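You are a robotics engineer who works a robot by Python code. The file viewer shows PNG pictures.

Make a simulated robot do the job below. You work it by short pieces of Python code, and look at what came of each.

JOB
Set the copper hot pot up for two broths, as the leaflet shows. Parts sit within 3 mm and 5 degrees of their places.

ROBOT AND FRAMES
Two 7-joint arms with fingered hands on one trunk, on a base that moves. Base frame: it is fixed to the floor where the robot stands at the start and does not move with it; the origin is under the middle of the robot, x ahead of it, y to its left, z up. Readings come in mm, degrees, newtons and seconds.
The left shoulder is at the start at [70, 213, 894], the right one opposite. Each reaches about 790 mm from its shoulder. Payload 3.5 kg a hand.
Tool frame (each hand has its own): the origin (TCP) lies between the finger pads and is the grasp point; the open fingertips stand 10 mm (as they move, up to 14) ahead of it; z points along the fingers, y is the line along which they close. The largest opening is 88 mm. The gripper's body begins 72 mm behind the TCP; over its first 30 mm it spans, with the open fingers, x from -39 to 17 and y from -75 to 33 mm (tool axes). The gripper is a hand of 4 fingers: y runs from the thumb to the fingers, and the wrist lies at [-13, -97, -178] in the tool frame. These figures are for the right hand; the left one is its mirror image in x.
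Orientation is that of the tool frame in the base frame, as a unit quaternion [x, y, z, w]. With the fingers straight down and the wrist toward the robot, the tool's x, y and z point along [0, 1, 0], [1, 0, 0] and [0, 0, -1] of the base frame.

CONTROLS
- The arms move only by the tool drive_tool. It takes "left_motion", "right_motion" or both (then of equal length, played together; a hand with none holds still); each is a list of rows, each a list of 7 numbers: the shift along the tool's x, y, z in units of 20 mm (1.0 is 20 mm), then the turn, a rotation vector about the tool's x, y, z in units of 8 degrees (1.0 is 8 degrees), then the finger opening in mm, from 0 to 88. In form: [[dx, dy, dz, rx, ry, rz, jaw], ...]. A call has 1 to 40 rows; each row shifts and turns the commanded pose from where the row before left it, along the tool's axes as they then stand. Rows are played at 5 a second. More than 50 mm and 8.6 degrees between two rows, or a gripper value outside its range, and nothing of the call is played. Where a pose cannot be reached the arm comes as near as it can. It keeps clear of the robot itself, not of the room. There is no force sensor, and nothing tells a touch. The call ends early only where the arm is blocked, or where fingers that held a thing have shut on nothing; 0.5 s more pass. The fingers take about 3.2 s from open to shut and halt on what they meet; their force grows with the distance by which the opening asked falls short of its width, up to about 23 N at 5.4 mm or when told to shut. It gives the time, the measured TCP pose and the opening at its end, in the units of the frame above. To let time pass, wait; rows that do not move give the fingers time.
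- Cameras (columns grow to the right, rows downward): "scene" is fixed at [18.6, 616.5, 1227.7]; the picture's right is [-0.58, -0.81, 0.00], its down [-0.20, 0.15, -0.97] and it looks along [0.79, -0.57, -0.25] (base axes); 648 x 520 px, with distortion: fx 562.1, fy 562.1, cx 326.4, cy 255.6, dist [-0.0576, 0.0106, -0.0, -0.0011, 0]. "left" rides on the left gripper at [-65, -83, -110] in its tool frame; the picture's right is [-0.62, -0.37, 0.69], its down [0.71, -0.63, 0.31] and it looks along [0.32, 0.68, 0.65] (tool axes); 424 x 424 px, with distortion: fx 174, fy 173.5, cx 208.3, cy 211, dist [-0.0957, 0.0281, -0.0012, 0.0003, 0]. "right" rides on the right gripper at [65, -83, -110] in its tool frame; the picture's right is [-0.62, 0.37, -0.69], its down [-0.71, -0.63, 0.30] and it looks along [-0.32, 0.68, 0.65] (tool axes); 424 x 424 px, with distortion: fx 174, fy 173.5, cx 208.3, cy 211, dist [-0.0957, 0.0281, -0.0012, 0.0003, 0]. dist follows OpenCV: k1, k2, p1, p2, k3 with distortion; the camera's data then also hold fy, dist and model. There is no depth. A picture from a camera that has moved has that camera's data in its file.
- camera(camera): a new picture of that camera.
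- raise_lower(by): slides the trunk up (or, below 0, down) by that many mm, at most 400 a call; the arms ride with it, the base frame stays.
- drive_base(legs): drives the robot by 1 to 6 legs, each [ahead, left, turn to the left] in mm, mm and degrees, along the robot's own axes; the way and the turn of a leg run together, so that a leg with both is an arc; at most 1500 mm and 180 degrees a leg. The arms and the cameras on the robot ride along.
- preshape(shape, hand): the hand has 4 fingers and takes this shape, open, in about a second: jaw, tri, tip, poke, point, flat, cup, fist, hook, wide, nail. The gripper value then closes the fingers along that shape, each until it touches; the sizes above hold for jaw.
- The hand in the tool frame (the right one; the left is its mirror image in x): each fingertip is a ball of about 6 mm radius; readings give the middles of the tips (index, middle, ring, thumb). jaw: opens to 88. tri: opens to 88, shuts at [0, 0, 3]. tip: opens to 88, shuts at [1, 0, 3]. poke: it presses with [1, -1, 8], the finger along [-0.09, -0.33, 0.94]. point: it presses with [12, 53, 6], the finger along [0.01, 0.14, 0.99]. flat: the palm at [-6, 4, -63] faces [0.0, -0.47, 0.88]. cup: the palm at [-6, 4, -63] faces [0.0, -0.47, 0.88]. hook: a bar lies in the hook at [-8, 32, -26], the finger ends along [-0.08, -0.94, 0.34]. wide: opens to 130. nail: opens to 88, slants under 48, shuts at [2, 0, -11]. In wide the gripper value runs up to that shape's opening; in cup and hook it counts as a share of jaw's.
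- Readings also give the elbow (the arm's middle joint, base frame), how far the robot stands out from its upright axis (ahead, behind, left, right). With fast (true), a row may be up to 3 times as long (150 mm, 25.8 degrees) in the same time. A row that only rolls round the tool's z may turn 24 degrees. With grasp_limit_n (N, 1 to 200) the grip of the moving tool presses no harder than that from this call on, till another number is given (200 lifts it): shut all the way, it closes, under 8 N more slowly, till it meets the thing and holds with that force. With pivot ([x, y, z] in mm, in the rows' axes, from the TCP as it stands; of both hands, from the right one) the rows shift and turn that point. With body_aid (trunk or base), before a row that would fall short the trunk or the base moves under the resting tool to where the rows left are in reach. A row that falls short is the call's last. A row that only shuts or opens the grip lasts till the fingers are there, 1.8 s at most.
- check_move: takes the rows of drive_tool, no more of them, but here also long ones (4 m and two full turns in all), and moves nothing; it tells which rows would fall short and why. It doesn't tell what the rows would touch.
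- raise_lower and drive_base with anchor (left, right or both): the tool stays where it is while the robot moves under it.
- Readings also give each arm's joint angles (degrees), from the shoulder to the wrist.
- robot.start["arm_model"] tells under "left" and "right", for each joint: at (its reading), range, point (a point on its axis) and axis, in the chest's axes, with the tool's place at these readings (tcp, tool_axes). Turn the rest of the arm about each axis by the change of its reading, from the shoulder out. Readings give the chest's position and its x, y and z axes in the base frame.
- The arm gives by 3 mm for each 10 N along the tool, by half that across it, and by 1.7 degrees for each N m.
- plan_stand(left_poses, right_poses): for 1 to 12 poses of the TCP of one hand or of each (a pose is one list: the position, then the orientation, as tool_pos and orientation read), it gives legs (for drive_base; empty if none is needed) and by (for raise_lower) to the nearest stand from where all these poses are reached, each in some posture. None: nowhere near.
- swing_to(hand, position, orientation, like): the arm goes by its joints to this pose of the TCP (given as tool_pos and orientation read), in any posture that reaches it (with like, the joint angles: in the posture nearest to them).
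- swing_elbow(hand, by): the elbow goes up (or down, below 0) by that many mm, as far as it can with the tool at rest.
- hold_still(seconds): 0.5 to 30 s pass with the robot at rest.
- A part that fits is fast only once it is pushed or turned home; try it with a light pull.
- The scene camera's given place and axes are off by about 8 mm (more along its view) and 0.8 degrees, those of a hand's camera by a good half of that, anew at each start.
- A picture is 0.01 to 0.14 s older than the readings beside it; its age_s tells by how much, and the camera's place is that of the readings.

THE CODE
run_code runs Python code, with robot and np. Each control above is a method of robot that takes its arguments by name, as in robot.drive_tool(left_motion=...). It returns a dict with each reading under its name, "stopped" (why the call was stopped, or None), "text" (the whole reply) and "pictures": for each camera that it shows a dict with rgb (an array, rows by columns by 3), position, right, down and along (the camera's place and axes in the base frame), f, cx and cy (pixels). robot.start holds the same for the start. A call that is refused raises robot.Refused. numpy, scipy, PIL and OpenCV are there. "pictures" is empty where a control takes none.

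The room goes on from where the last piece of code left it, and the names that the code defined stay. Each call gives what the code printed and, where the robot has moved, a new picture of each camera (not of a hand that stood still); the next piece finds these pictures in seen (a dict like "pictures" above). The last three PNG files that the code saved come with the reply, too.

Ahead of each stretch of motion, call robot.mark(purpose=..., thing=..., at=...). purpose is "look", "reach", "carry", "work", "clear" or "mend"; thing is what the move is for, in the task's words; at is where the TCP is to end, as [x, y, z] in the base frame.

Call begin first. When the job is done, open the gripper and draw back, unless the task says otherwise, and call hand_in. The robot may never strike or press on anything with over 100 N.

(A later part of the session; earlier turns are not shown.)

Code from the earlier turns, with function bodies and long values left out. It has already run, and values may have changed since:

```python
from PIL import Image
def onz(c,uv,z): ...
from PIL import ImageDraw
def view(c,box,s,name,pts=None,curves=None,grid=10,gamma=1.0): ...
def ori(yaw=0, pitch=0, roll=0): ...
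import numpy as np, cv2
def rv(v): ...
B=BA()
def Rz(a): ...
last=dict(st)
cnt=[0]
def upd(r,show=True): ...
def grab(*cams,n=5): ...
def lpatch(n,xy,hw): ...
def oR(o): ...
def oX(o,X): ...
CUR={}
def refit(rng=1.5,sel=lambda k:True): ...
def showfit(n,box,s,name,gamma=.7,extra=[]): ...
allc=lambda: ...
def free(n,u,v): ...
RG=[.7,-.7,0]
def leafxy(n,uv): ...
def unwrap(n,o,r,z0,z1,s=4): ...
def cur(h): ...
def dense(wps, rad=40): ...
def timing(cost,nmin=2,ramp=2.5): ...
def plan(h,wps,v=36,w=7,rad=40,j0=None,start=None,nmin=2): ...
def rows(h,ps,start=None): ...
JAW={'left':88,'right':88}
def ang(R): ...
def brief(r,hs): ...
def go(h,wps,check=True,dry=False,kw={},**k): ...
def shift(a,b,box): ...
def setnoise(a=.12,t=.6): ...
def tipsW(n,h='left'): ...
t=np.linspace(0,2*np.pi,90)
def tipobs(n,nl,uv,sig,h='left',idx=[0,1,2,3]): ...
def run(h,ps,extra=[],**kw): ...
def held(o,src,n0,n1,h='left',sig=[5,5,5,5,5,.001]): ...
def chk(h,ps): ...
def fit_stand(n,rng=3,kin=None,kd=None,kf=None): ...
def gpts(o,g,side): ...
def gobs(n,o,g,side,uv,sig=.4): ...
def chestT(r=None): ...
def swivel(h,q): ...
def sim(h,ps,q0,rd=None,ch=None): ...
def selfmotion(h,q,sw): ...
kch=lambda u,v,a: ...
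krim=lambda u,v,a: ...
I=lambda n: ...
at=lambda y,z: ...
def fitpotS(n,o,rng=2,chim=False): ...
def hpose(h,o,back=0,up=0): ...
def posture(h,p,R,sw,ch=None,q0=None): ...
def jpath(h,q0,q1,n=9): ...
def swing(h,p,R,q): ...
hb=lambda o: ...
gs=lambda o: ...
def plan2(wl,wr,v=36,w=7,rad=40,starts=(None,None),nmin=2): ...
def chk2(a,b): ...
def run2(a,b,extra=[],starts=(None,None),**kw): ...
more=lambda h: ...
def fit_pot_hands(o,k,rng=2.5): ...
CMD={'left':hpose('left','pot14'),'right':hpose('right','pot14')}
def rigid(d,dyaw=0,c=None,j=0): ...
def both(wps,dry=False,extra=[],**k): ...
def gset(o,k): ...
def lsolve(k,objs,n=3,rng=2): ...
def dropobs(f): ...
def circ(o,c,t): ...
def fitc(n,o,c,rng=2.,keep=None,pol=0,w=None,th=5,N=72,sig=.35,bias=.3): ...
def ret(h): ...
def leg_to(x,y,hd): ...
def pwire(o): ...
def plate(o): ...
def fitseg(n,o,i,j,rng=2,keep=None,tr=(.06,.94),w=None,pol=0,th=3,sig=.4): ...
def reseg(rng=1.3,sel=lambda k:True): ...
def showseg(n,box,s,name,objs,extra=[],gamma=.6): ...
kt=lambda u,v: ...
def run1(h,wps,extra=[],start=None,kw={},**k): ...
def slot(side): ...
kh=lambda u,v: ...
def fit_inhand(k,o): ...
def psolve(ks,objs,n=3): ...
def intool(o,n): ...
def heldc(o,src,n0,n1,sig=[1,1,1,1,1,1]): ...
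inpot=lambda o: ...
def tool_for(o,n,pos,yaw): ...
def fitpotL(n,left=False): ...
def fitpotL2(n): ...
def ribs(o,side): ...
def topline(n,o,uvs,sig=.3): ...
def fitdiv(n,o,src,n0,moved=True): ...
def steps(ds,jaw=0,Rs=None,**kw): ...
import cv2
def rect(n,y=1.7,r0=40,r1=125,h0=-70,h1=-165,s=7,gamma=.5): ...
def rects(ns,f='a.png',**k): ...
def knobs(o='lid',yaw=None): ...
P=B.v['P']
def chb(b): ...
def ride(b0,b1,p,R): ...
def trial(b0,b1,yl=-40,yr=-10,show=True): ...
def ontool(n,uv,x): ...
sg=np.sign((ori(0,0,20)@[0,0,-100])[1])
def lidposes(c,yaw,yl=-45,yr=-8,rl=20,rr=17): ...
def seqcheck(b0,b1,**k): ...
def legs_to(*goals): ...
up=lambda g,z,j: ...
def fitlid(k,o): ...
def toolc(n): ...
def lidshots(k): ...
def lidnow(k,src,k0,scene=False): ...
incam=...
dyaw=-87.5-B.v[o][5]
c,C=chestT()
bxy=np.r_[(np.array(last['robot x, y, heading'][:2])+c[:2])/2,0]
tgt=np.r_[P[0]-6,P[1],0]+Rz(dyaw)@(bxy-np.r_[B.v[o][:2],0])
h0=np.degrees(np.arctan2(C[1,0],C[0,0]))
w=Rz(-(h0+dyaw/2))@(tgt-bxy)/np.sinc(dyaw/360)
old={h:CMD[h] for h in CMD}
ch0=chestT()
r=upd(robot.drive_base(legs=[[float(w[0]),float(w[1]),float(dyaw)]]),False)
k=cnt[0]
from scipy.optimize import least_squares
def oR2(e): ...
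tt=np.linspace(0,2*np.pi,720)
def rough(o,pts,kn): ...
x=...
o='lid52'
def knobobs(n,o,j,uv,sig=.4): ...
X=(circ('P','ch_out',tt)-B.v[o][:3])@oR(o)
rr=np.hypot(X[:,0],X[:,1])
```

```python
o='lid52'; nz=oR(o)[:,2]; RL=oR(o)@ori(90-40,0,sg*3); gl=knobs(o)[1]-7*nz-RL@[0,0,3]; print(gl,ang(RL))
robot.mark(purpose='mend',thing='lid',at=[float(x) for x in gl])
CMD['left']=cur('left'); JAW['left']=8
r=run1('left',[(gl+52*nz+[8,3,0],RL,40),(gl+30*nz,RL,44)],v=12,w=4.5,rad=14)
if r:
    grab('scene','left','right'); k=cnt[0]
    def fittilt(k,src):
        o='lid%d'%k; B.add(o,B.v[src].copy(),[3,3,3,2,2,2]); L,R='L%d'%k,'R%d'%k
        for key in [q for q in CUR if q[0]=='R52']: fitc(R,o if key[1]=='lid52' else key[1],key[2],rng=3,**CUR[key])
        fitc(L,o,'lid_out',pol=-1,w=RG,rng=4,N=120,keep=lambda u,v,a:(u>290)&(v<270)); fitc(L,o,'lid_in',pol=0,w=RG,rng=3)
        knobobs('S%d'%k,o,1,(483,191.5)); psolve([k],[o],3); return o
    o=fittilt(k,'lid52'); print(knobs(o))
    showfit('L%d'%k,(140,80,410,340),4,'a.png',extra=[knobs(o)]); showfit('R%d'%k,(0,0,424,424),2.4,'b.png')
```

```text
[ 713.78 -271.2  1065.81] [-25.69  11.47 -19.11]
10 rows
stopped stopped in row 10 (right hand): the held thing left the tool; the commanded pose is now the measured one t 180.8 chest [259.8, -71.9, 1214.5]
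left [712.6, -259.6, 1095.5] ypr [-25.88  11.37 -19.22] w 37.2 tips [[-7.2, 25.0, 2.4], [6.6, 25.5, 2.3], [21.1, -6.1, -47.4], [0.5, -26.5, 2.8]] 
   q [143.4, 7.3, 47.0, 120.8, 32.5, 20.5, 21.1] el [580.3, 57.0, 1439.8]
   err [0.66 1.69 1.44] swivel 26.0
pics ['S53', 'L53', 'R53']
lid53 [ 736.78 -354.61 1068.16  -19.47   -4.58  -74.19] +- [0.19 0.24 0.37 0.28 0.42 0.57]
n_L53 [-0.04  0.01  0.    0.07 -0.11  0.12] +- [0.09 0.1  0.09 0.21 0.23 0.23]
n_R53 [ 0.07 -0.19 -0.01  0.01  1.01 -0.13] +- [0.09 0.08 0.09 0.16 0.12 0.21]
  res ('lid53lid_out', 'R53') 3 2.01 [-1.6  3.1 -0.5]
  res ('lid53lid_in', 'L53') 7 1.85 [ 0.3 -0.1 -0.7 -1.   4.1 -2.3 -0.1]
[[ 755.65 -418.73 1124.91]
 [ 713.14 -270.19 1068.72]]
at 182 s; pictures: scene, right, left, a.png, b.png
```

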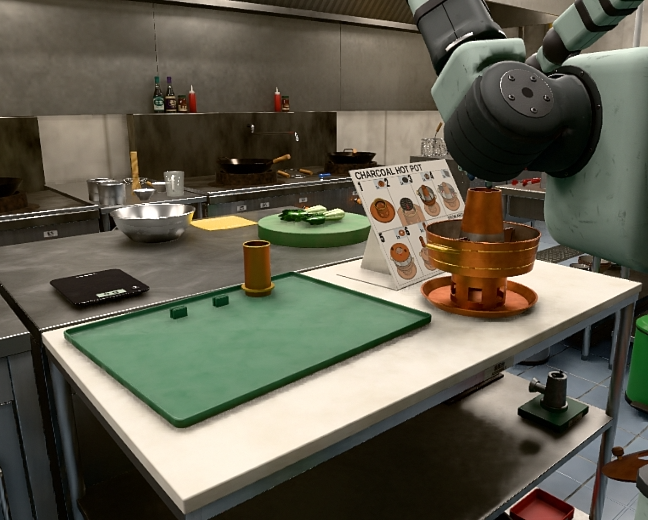

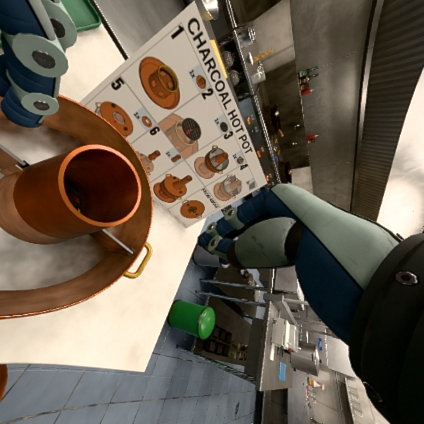

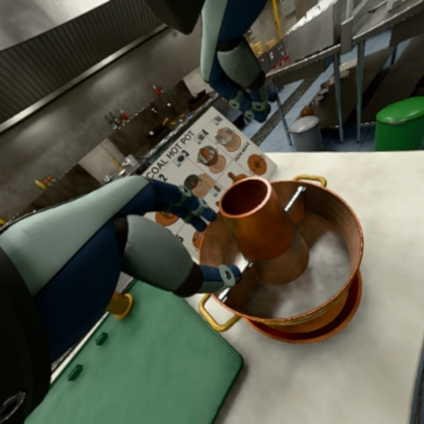

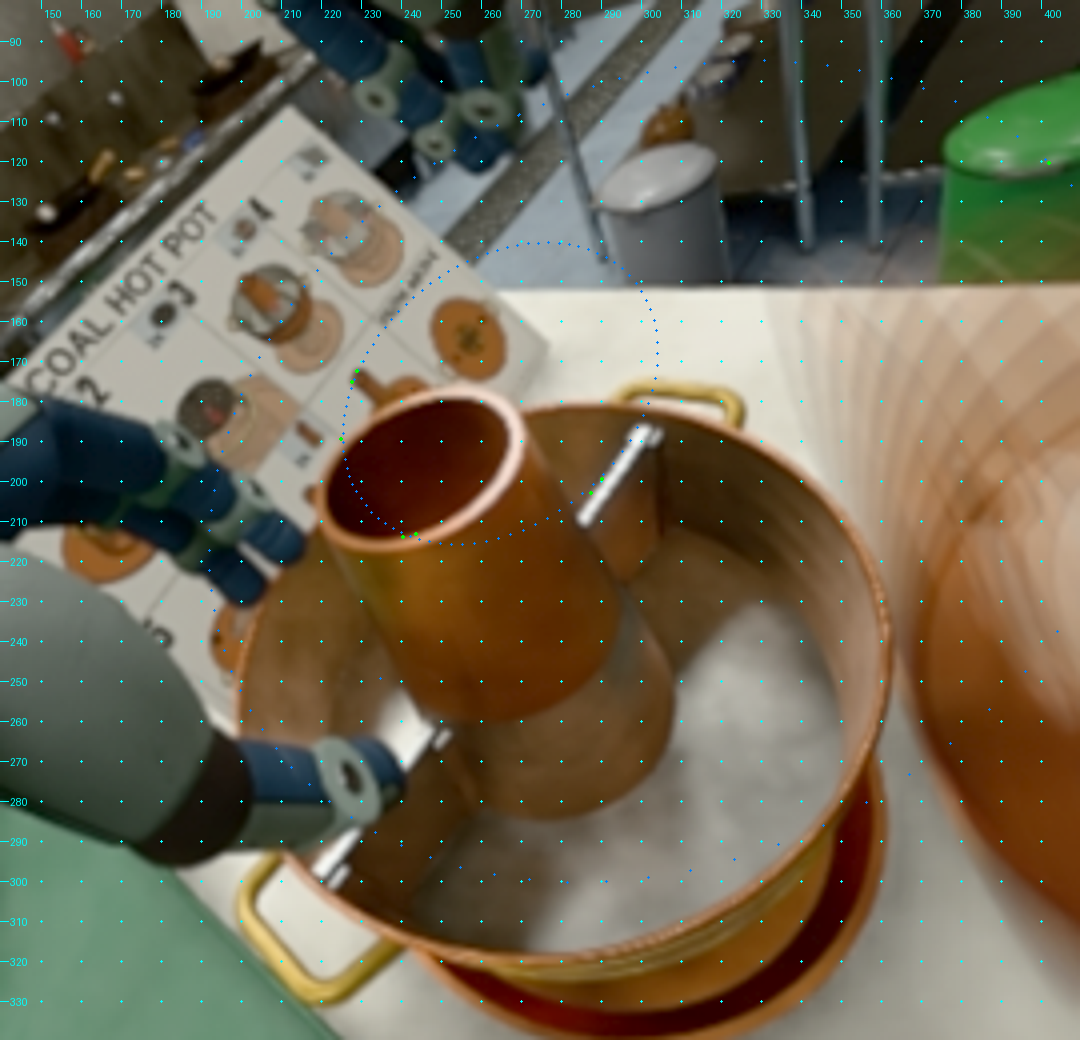

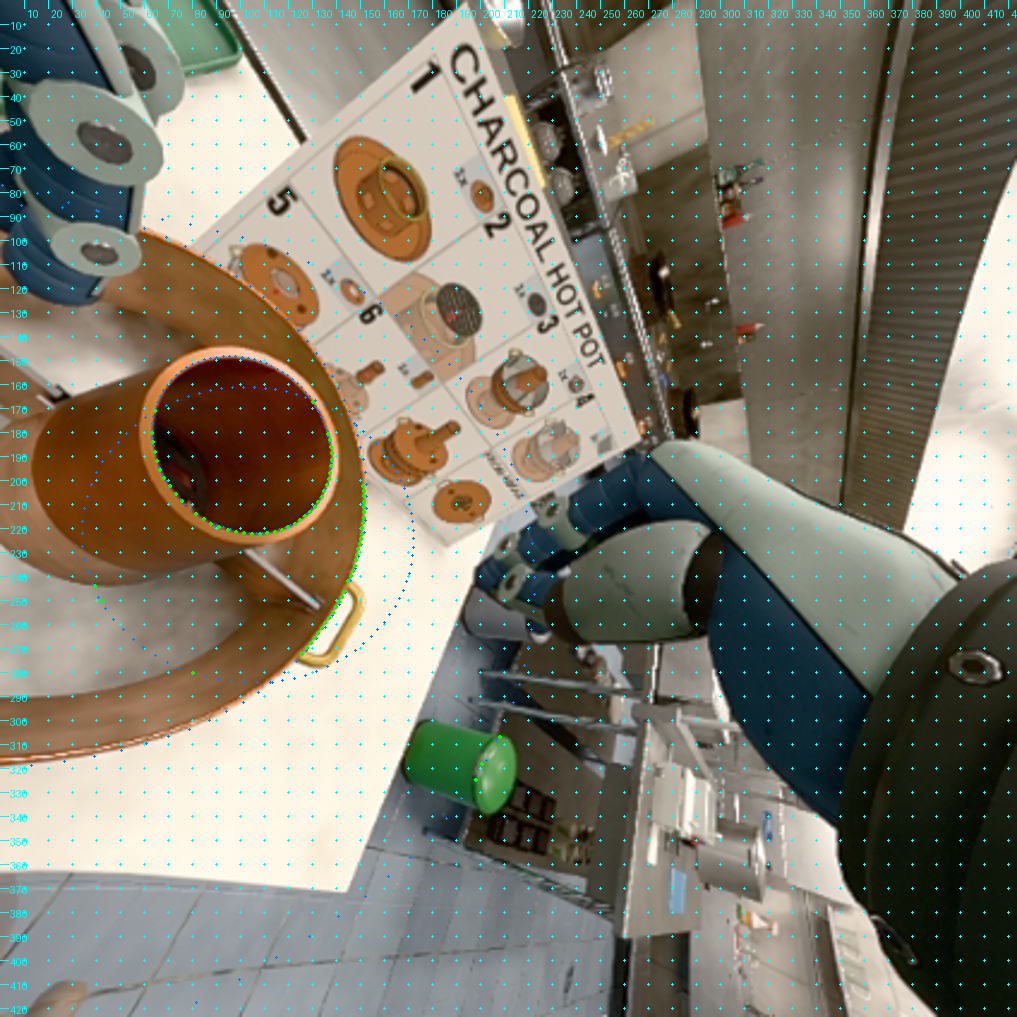

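```python
for key in [q for q in CUR if q[1]=='lid53']:
    CUR.pop(key); B.obs.pop((key[1]+key[2],key[0]),None)
B.obs.pop(('lid53k1','S53'),None)
grab('scene','left','right'); k=cnt[0]
view(B.cam('S%d'%k),(0,0,648,520),2,'a.png',gamma=.7,grid=0)
view(B.cam('L%d'%k),(0,0,424,424),2,'b.png',gamma=.7,grid=0)
view(B.cam('R%d'%k),(0,0,424,424),2,'c.png',gamma=.7,grid=0)
print(last['text'])
c=B.cam('S%d'%k)
for z in (800,600,400,300,200,0): print(z,onz(c,np.array([[630,465.]]),z))
```

```text
pics ['S54', 'L54', 'R54']
time_s: 180.8
left_tool_pos: [712.6, -259.6, 1095.5]
left_orientation: [0.823, 0.535, -0.089, 0.171]
left_gripper_width: 37.2
left_shape: tri
left_fingertips: [[-7.2, 25.0, 2.4], [6.6, 25.5, 2.3], [21.1, -6.1, -47.4], [0.5, -26.5, 2.8]]
left_joint angles: [143.4, 7.3, 47.0, 120.8, 32.5, 20.5, 21.1]
left_elbow: [580.3, 57.0, 1439.8]
right_tool_pos: [759.6, -411.1, 1123.7]
right_orientation: [0.733, 0.664, -0.108, 0.101]
right_gripper_width: 0.0
right_shape: jaw
right_fingertips: [[5.7, 7.2, 4.0], [-8.5, 5.9, 5.1], [-24.2, 2.3, 0.3], [0.5, -5.6, 2.7]]
right_joint angles: [151.9, -11.5, 5.3, 98.7, 5.1, -13.2, -10.2]
right_elbow: [419.9, -292.0, 1455.6]
left joints allow a turn about the tool's z of: [210.0, -70.0]
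trunk travel left (down, up): [-777.0, 63.0]
robot x, y, heading: [255.5, -71.1, -20.1]
stands out: [631.0, 265.0, 302.0, 276.0]
chest position: [259.8, -71.9, 1214.5]
chest axes: [[0.9394, -0.3427, -0.0035], [0.3427, 0.9394, 0.0001], [0.0032, -0.0013, 1.0]]
stopped in row 10 (right hand): the held thing left the tool; the commanded pose is now the measured one
800 [[272.21 -36.61 800.  ]]
600 [[ 392.21 -342.47  600.  ]]
400 [[ 512.2  -648.33  400.  ]]
300 [[ 572.2  -801.26  300.  ]]
200 [[ 632.2  -954.19  200.  ]]
0 [[  752.19 -1260.06     0.  ]]
at 183 s; pictures: a.png, b.png, c.png
```

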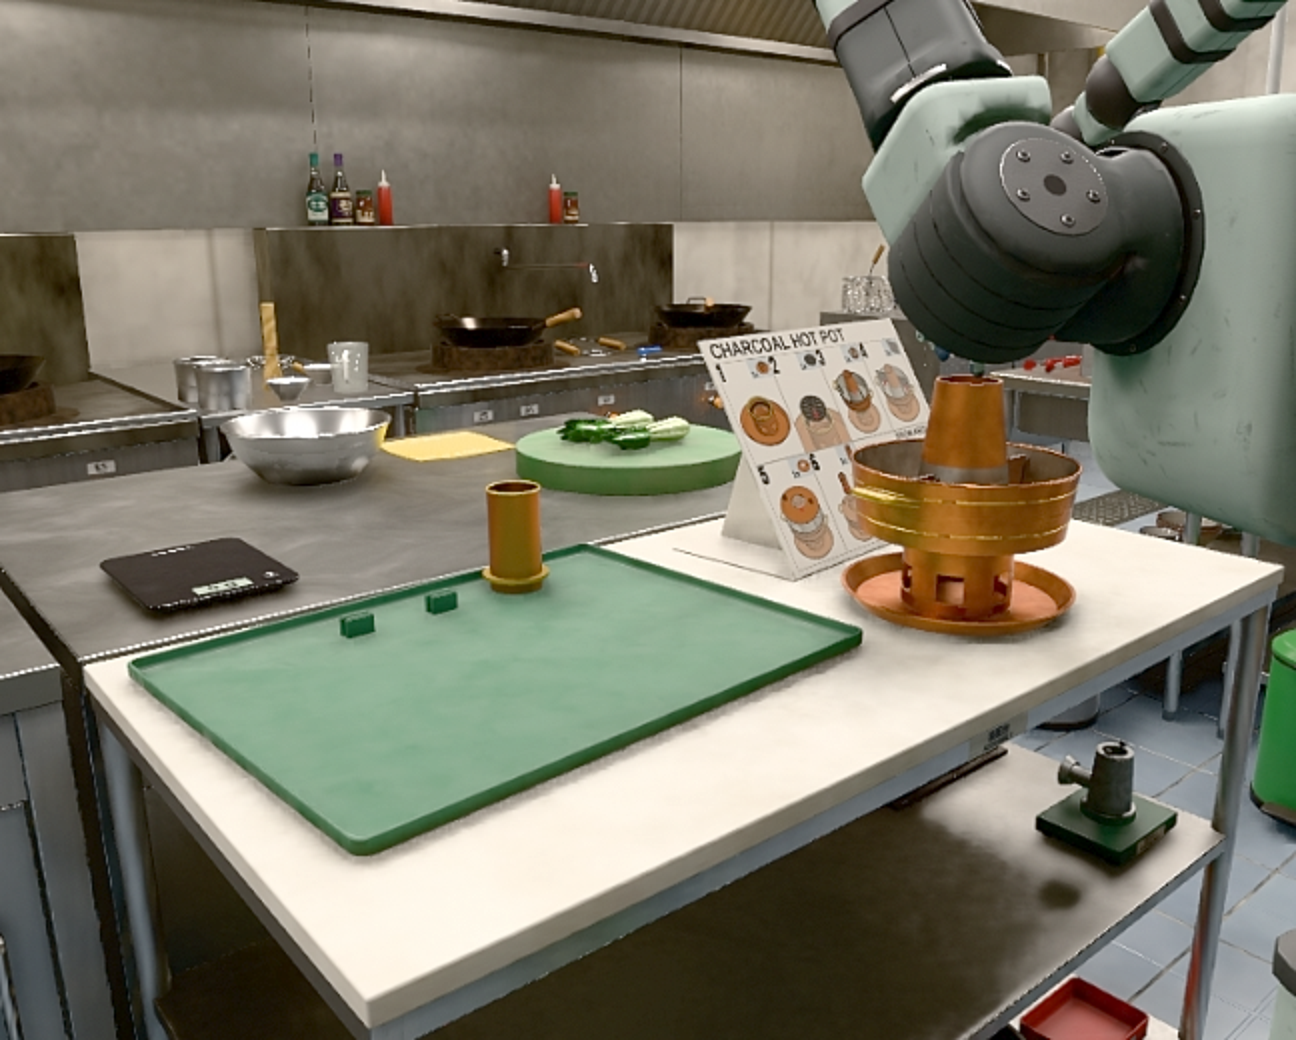

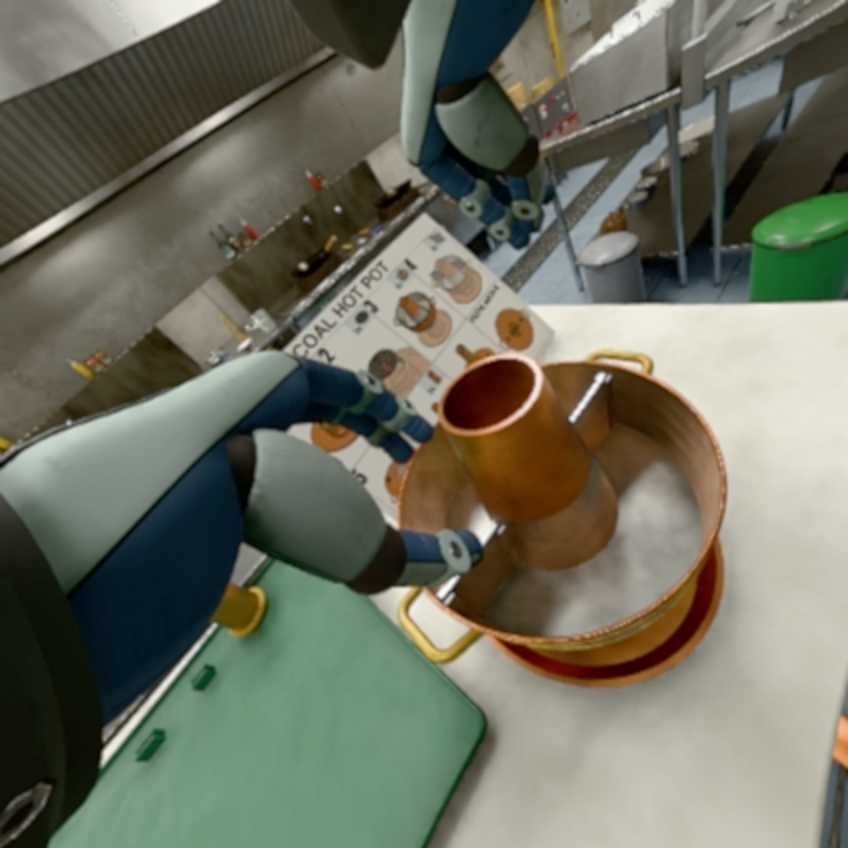

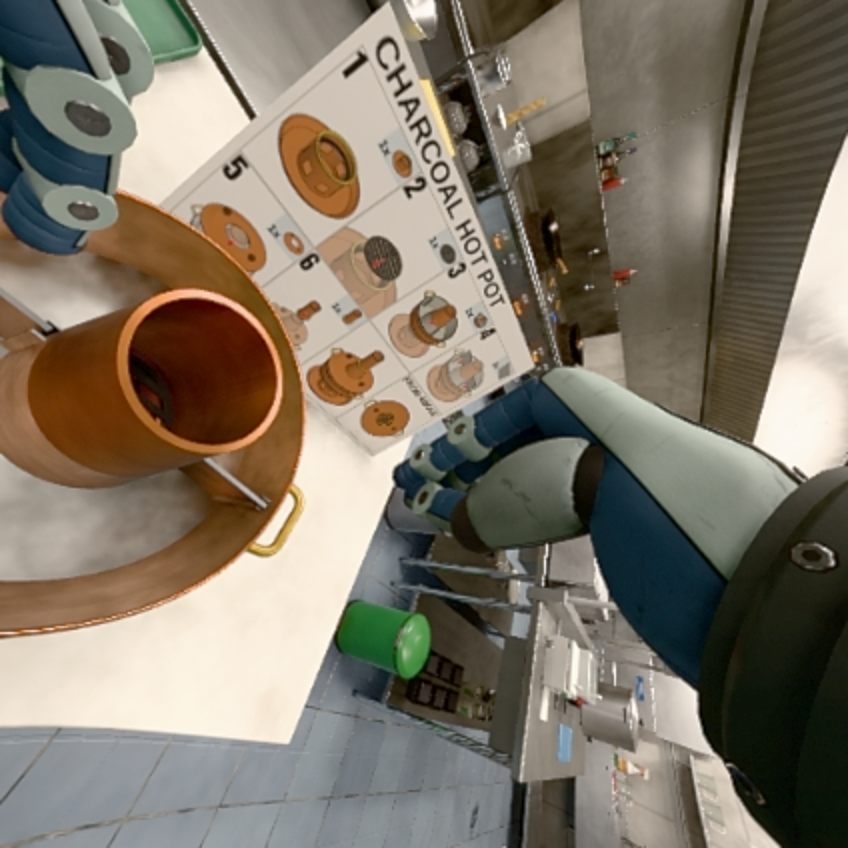

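```python
grab('scene','left','right'); k=cnt[0]
c=B.cam('L%d'%k); view(c,(380,330,424,424),10,'a.png',gamma=.6)
for z in(0,15,200): print(z,onz(c,np.array([[421,358.],[420,370],[420,383]]),z))
o='P55'; B.add(o,B.v['P'].copy(),[3,3,1,.5,.5,3])
fitc('R55',o,'ch_in',pol=1,rng=3,w=[1,0,0]); fitc('L55',o,'ch_in',pol=1,rng=3,w=[1,0,0])
fitc('R55',o,'rim_out',pol=1,rng=3,N=200,keep=lambda u,v,a:(v>100)&(u>55)|(v>290)&(u>3))
fitc('L55',o,'rim_out',pol=1,rng=3,N=200,keep=lambda u,v,a:(u>275)&(v<262))
fitpotS('S55',o,chim=False); psolve([55],[o],3); print(B.v['P'])
ex=[hb(o)]+gs(o)+[circ('stand','st_dish_in',t)]
showfit('L55',(180,160,380,360),5,'b.png',extra=ex); showfit('R55',(0,90,180,330),4.5,'c.png',extra=ex)
print('stand shift',shift(I('S43'),I('S55'),(420,275,540,322)),'pot shift',shift(I('S43'),I('S55'),(420,235,545,280)))
```

```text
pics ['S55', 'L55', 'R55']
0 [[ 477.34 -519.71    0.  ]
 [ 472.17 -476.61    0.  ]
 [ 465.7  -434.81    0.  ]]
15 [[ 479.01 -516.27   15.  ]
 [ 473.91 -473.71   15.  ]
 [ 467.52 -432.43   15.  ]]
200 [[ 499.68 -473.9   200.  ]
 [ 495.37 -437.99  200.  ]
 [ 489.98 -403.16  200.  ]]
P55 [ 759.49 -332.77 1063.43    0.34    0.25   92.52] +- [0.21 0.2  0.11 0.07 0.06 3.  ]
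n_L55 [-0.13 -0.03  0.03  0.13 -0.02 -0.53] +- [0.08 0.08 0.09 0.2  0.19 0.17]
n_R55 [ 0.23 -0.09 -0.    0.01  0.16  0.17] +- [0.06 0.06 0.09 0.2  0.19 0.21]
  res ('P55rim_out', 'L55') 53 1.84 
[ 759.4  -331.9  1063.24    0.02    0.01   92.52]
stand shift (array([-0.  ,  0.03], dtype=float32), 0.986) pot shift (array([ 0.13, -0.  ], dtype=float32), 0.993)
at 183 s; pictures: a.png, b.png, c.png
```

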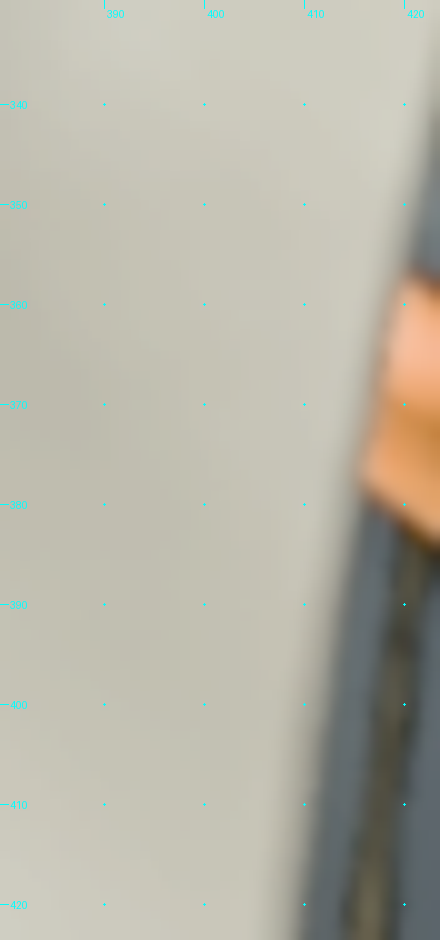

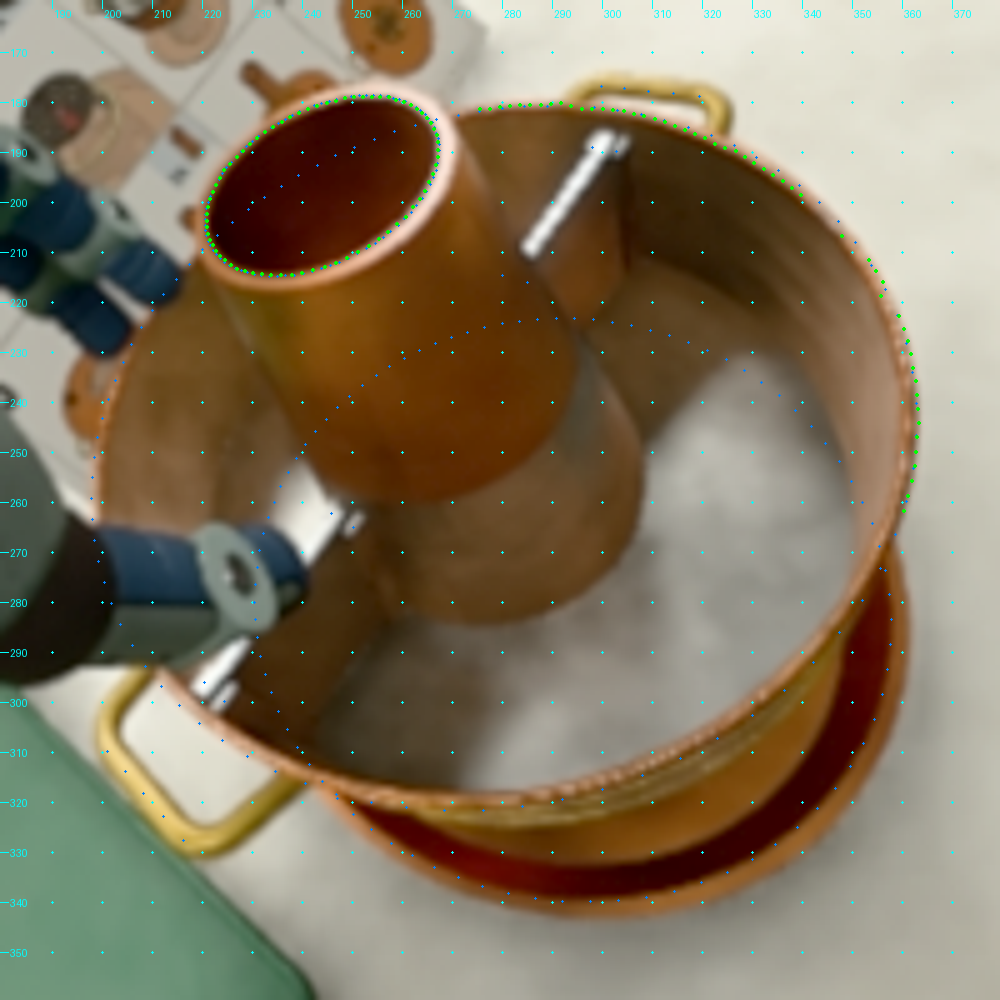

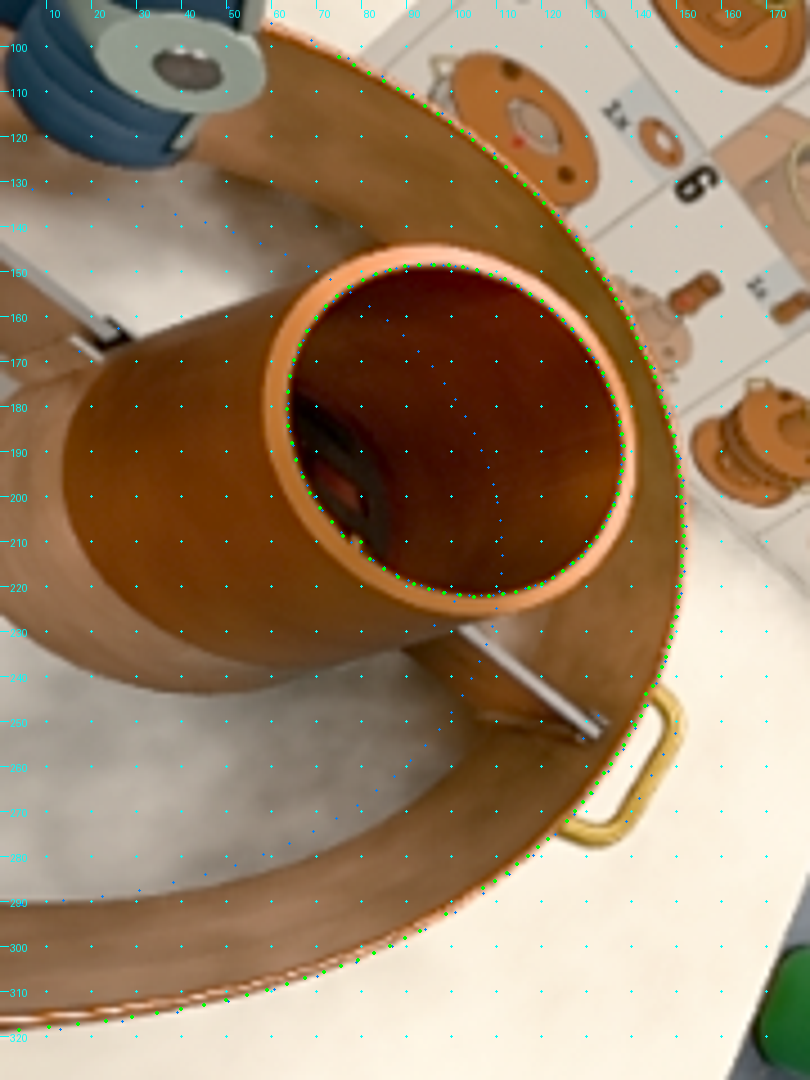

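```python
def sees(n,X):
    R_,p_=B.Rp(n); v=R_@(np.array(X)-p_); uv=B.proj(n,[X])[0]; return v[2]>0.42*np.linalg.norm(v) and 0<uv[0]<424 and 0<uv[1]<424
for X in([-350,-200,0],[-350,-700,0],[-350,-1500,0],[-350,400,0],[-350,1500,0],[100,-500,0]):
    print(X,[n for n in B.pics if n[0]!='S' and sees(n,X)])
def floormap(n,x0=-900,x1=1100,y0=-2000,y1=1000,s=.3,z=0,gamma=.7,step=200):
    yy,xx=np.meshgrid(np.arange(y1,y0,-1/s),np.arange(x1,x0,-1/s)); X=np.c_[xx.ravel(),yy.ravel(),np.full(xx.size,z)]; R_,p_=B.Rp(n); v=(X-p_)@R_.T; ok=v[:,2]>.42*np.linalg.norm(v,axis=1)
    uv=B.proj(n,X); uv[~ok]=-10; uv=uv.reshape(*xx.shape,2).astype(np.float32)
    a=cv2.remap(B.pics[n]['c']['rgb'],uv[...,0],uv[...,1],cv2.INTER_CUBIC); im=Image.fromarray((255*(a/255.)**gamma).astype(np.uint8)); d=ImageDraw.Draw(im)
    for x in range(int(np.ceil(x0/step))*step,x1,step):
        d.text((2,(x1-x)*s),str(x),fill=(0,255,255))
        for y in range(int(np.ceil(y0/step))*step,y1,step): u_,v_=(y1-y)*s,(x1-x)*s; d.ellipse([u_-1,v_-1,u_+1,v_+1],fill=(0,255,255)); d.text((u_,2),str(y),fill=(0,255,255))
    d.text((60,20),n,fill=(255,255,0)); return im
floormap('L55',300,700,-800,-200,1.5,z=15,step=50).save('a.png')
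```

```text
[-350, -200, 0] ['L14', 'L15', 'R15', 'L16', 'R16', 'L17', 'R17', 'L18', 'R18', 'L19', 'R19', 'L20', 'R20']
[-350, -700, 0] ['L10', 'L11', 'L14', 'L15', 'R15', 'L16', 'R16', 'L17', 'R17', 'L18', 'R18', 'L19', 'R19', 'L20', 'R20']
[-350, -1500, 0] ['L9', 'L10', 'L11', 'R13', 'R15', 'R16', 'R17', 'L18', 'R18', 'R19', 'R20']
[-350, 400, 0] ['L14', 'L15', 'R15', 'L16', 'R16', 'L17', 'R17', 'L18', 'R18', 'L19', 'R19', 'L20', 'R20', 'L44']
[-350, 1500, 0] ['L14', 'L15', 'L16', 'L17', 'L18', 'L19', 'L20', 'L44', 'L45', 'L46', 'L47', 'L48', 'L49']
[100, -500, 0] ['R0', 'L10', 'L11', 'R13', 'L14', 'L15', 'R15', 'L16', 'R16', 'L17', 'R17', 'L18', 'R18', 'L19', 'R19', 'L20', 'R20']
at 183 s; pictures: a.png
```

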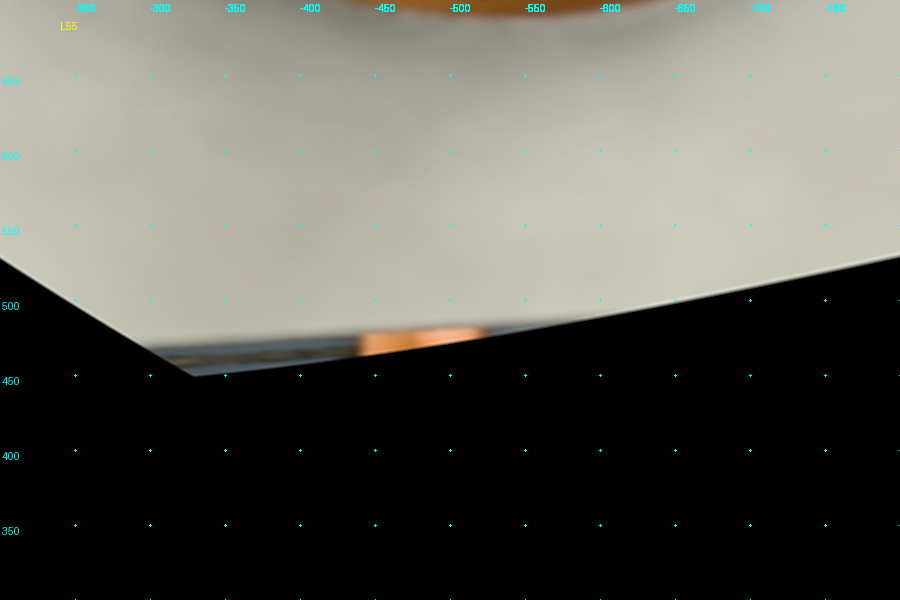

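```python
ns=['R20','L20','R16','L11']
W=Image.new('RGB',(1800,1200))
for i,n in enumerate(ns): W.paste(floormap(n),(900*(i%2),600*(i//2)))
W.save('a.png')
W=Image.new('RGB',(636*3,636*2))
for i,n in enumerate(['R20','L20','R16','L11','R0','L44']):
    view(B.cam(n),(0,0,424,424),1.5,'b.png',gamma=.6,grid=0); W.paste(Image.open('b.png'),(636*(i%3),636*(i//3)))
W.save('b.png')
```

```text
at 183 s; pictures: a.png, b.png
```

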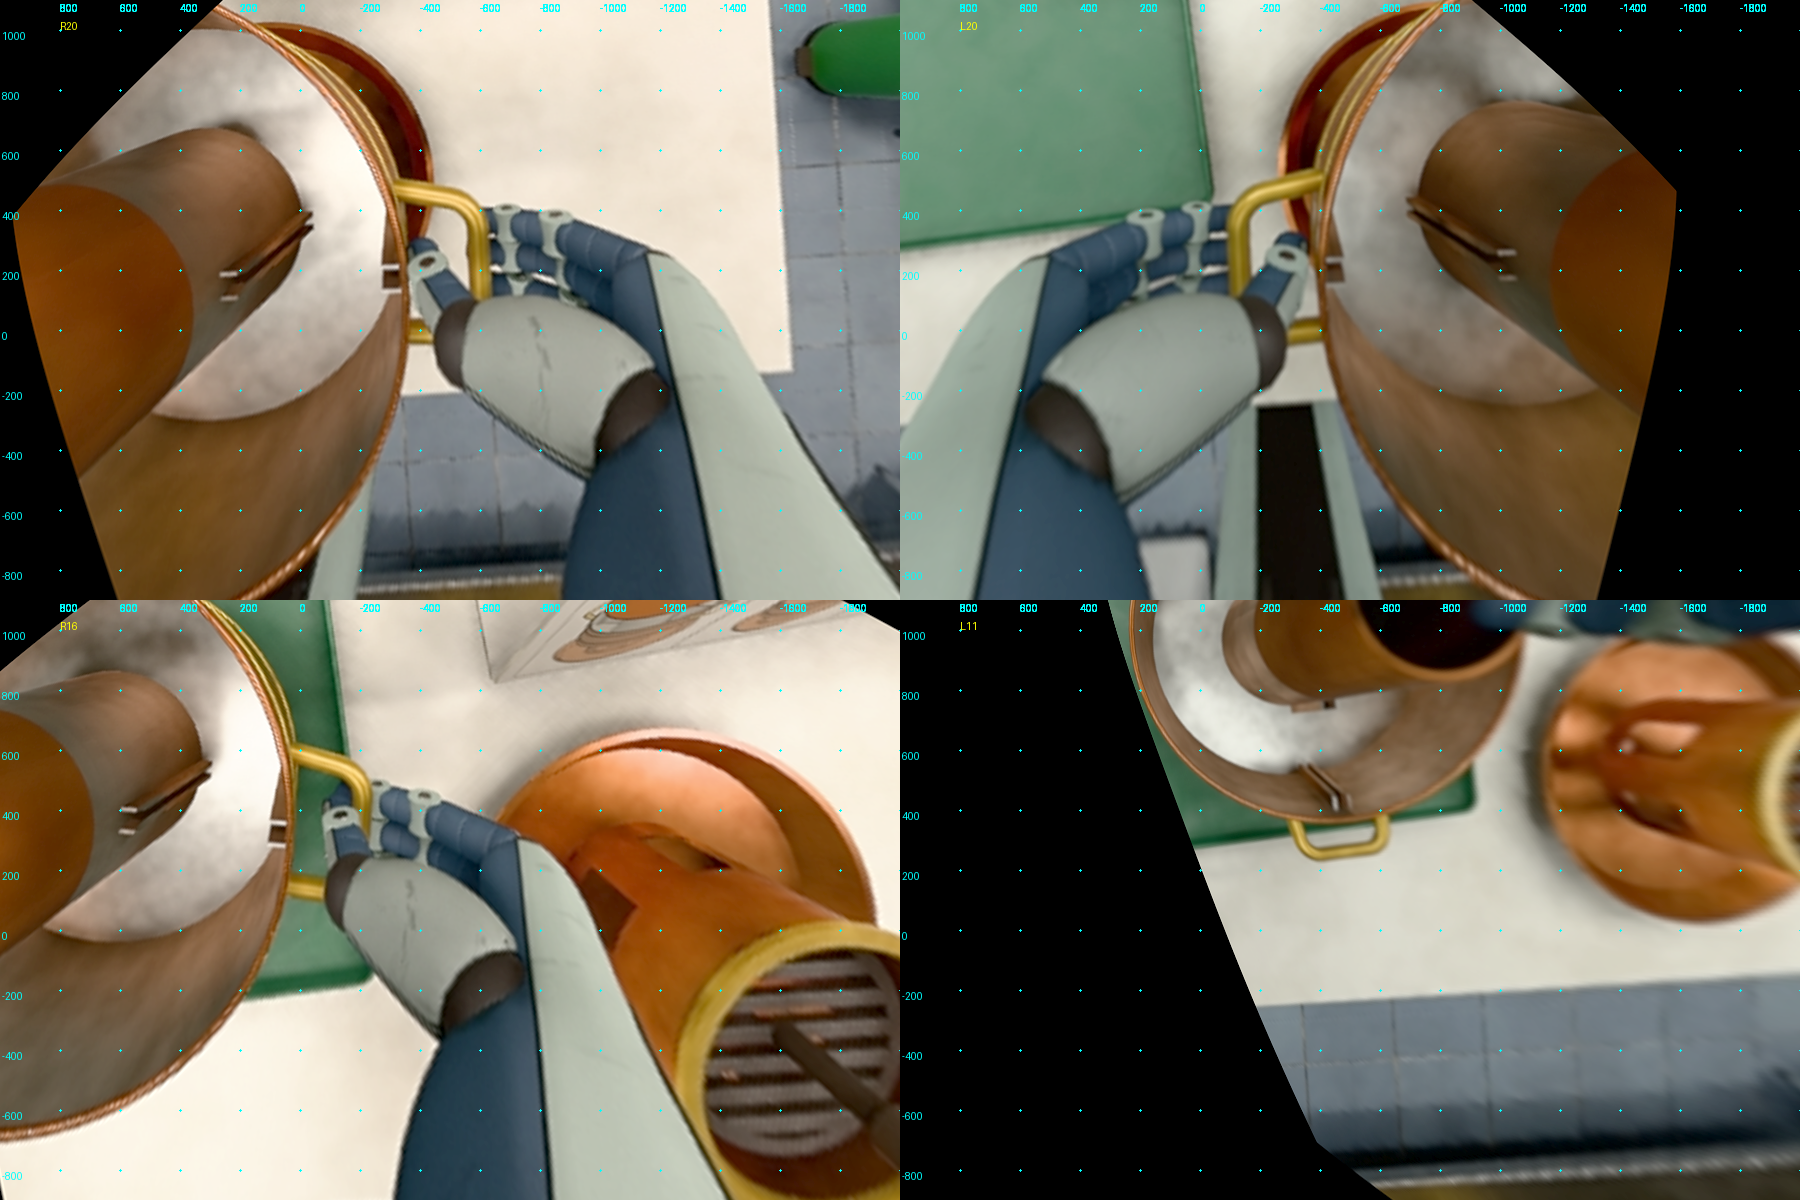

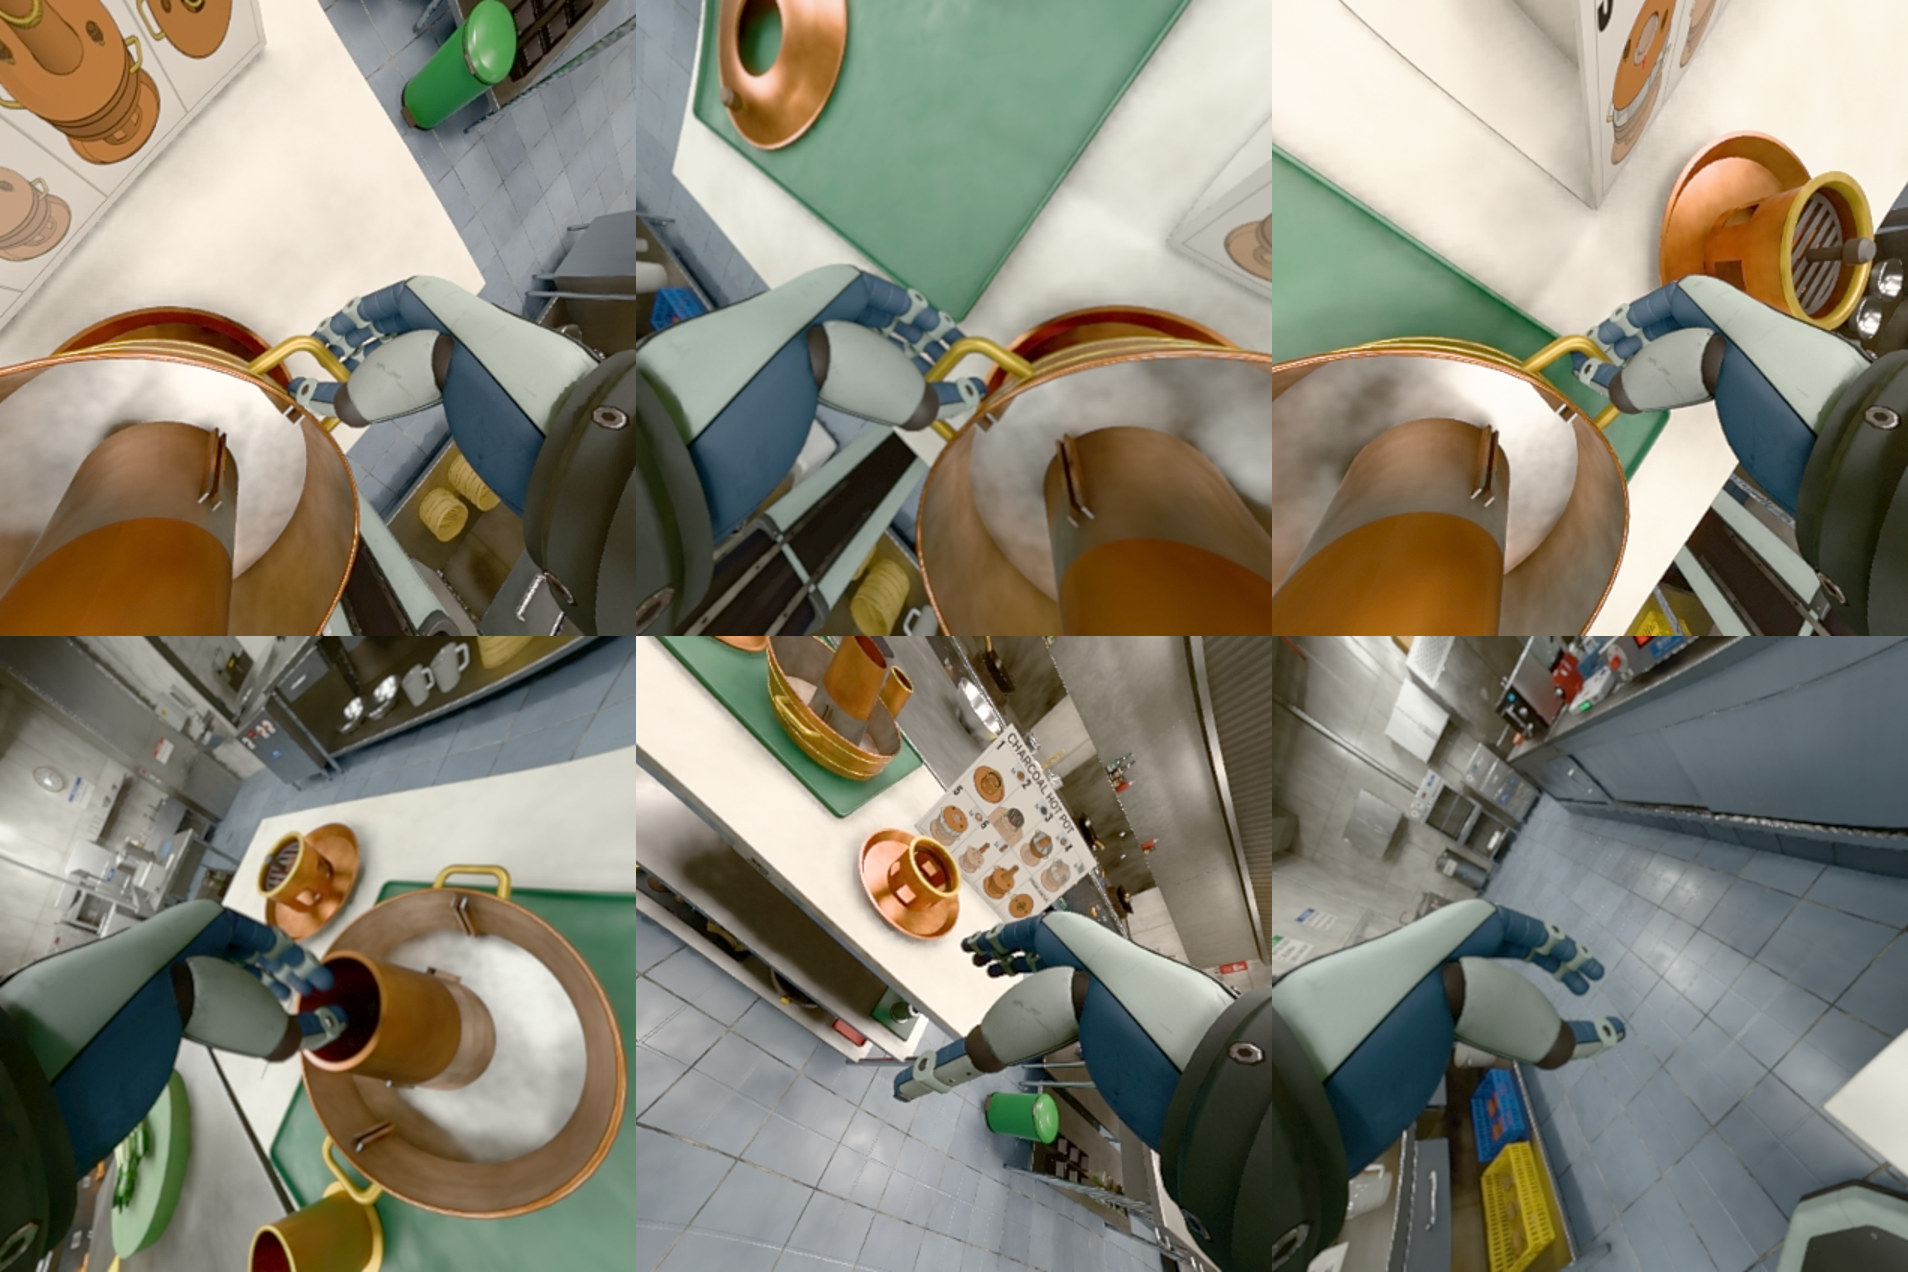

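```python
robot.mark(purpose='mend',thing='lid',at=[475,-560,35])
r=upd(robot.drive_base(legs=legs_to((10,-230,-20))),False); brief(r,['left','right']); print(r['robot x, y, heading'])
grab('scene','left','right'); k=cnt[0]
W=Image.new('RGB',(1800,900))
for i,n in enumerate(['L%d'%k,'R%d'%k]): W.paste(floormap(n,200,800,-860,-260,1.5,z=20,step=50),(900*i,0))
W.save('a.png')
view(B.cam('L%d'%k),(0,0,424,424),2.4,'b.png',gamma=.7,grid=0); view(B.cam('R%d'%k),(0,0,424,424),2.4,'c.png',gamma=.7,grid=0)
```

```text
stopped None t 185.2 chest [10.0, -231.1, 1213.9]
left [462.7, -419.5, 1097.6] ypr [-25.86  11.57 -19.36] w 42.8 tips [[-6.8, 27.3, 2.9], [6.6, 27.5, 3.4], [21.1, -6.1, -47.4], [0.3, -28.7, 2.5]] 
   q [143.4, 7.3, 47.0, 120.8, 32.5, 20.4, 21.0] el [332.7, -102.1, 1440.1]
right [511.1, -569.7, 1124.5] ypr [ -5.7    0.28 -17.  ] w 0.0 tips [[6.1, 1.8, 4.5], [-10.0, 2.6, 3.3], [-23.9, 2.2, 1.0], [-1.9, -1.7, -1.0]] 
   q [151.9, -11.5, 5.3, 98.7, 5.1, -13.2, -10.2] el [172.1, -452.3, 1457.8]
[6.9, -226.4, -20.1]
pics ['S56', 'L56', 'R56']
at 185 s; pictures: scene, right, left, a.png, b.png, c.png
```

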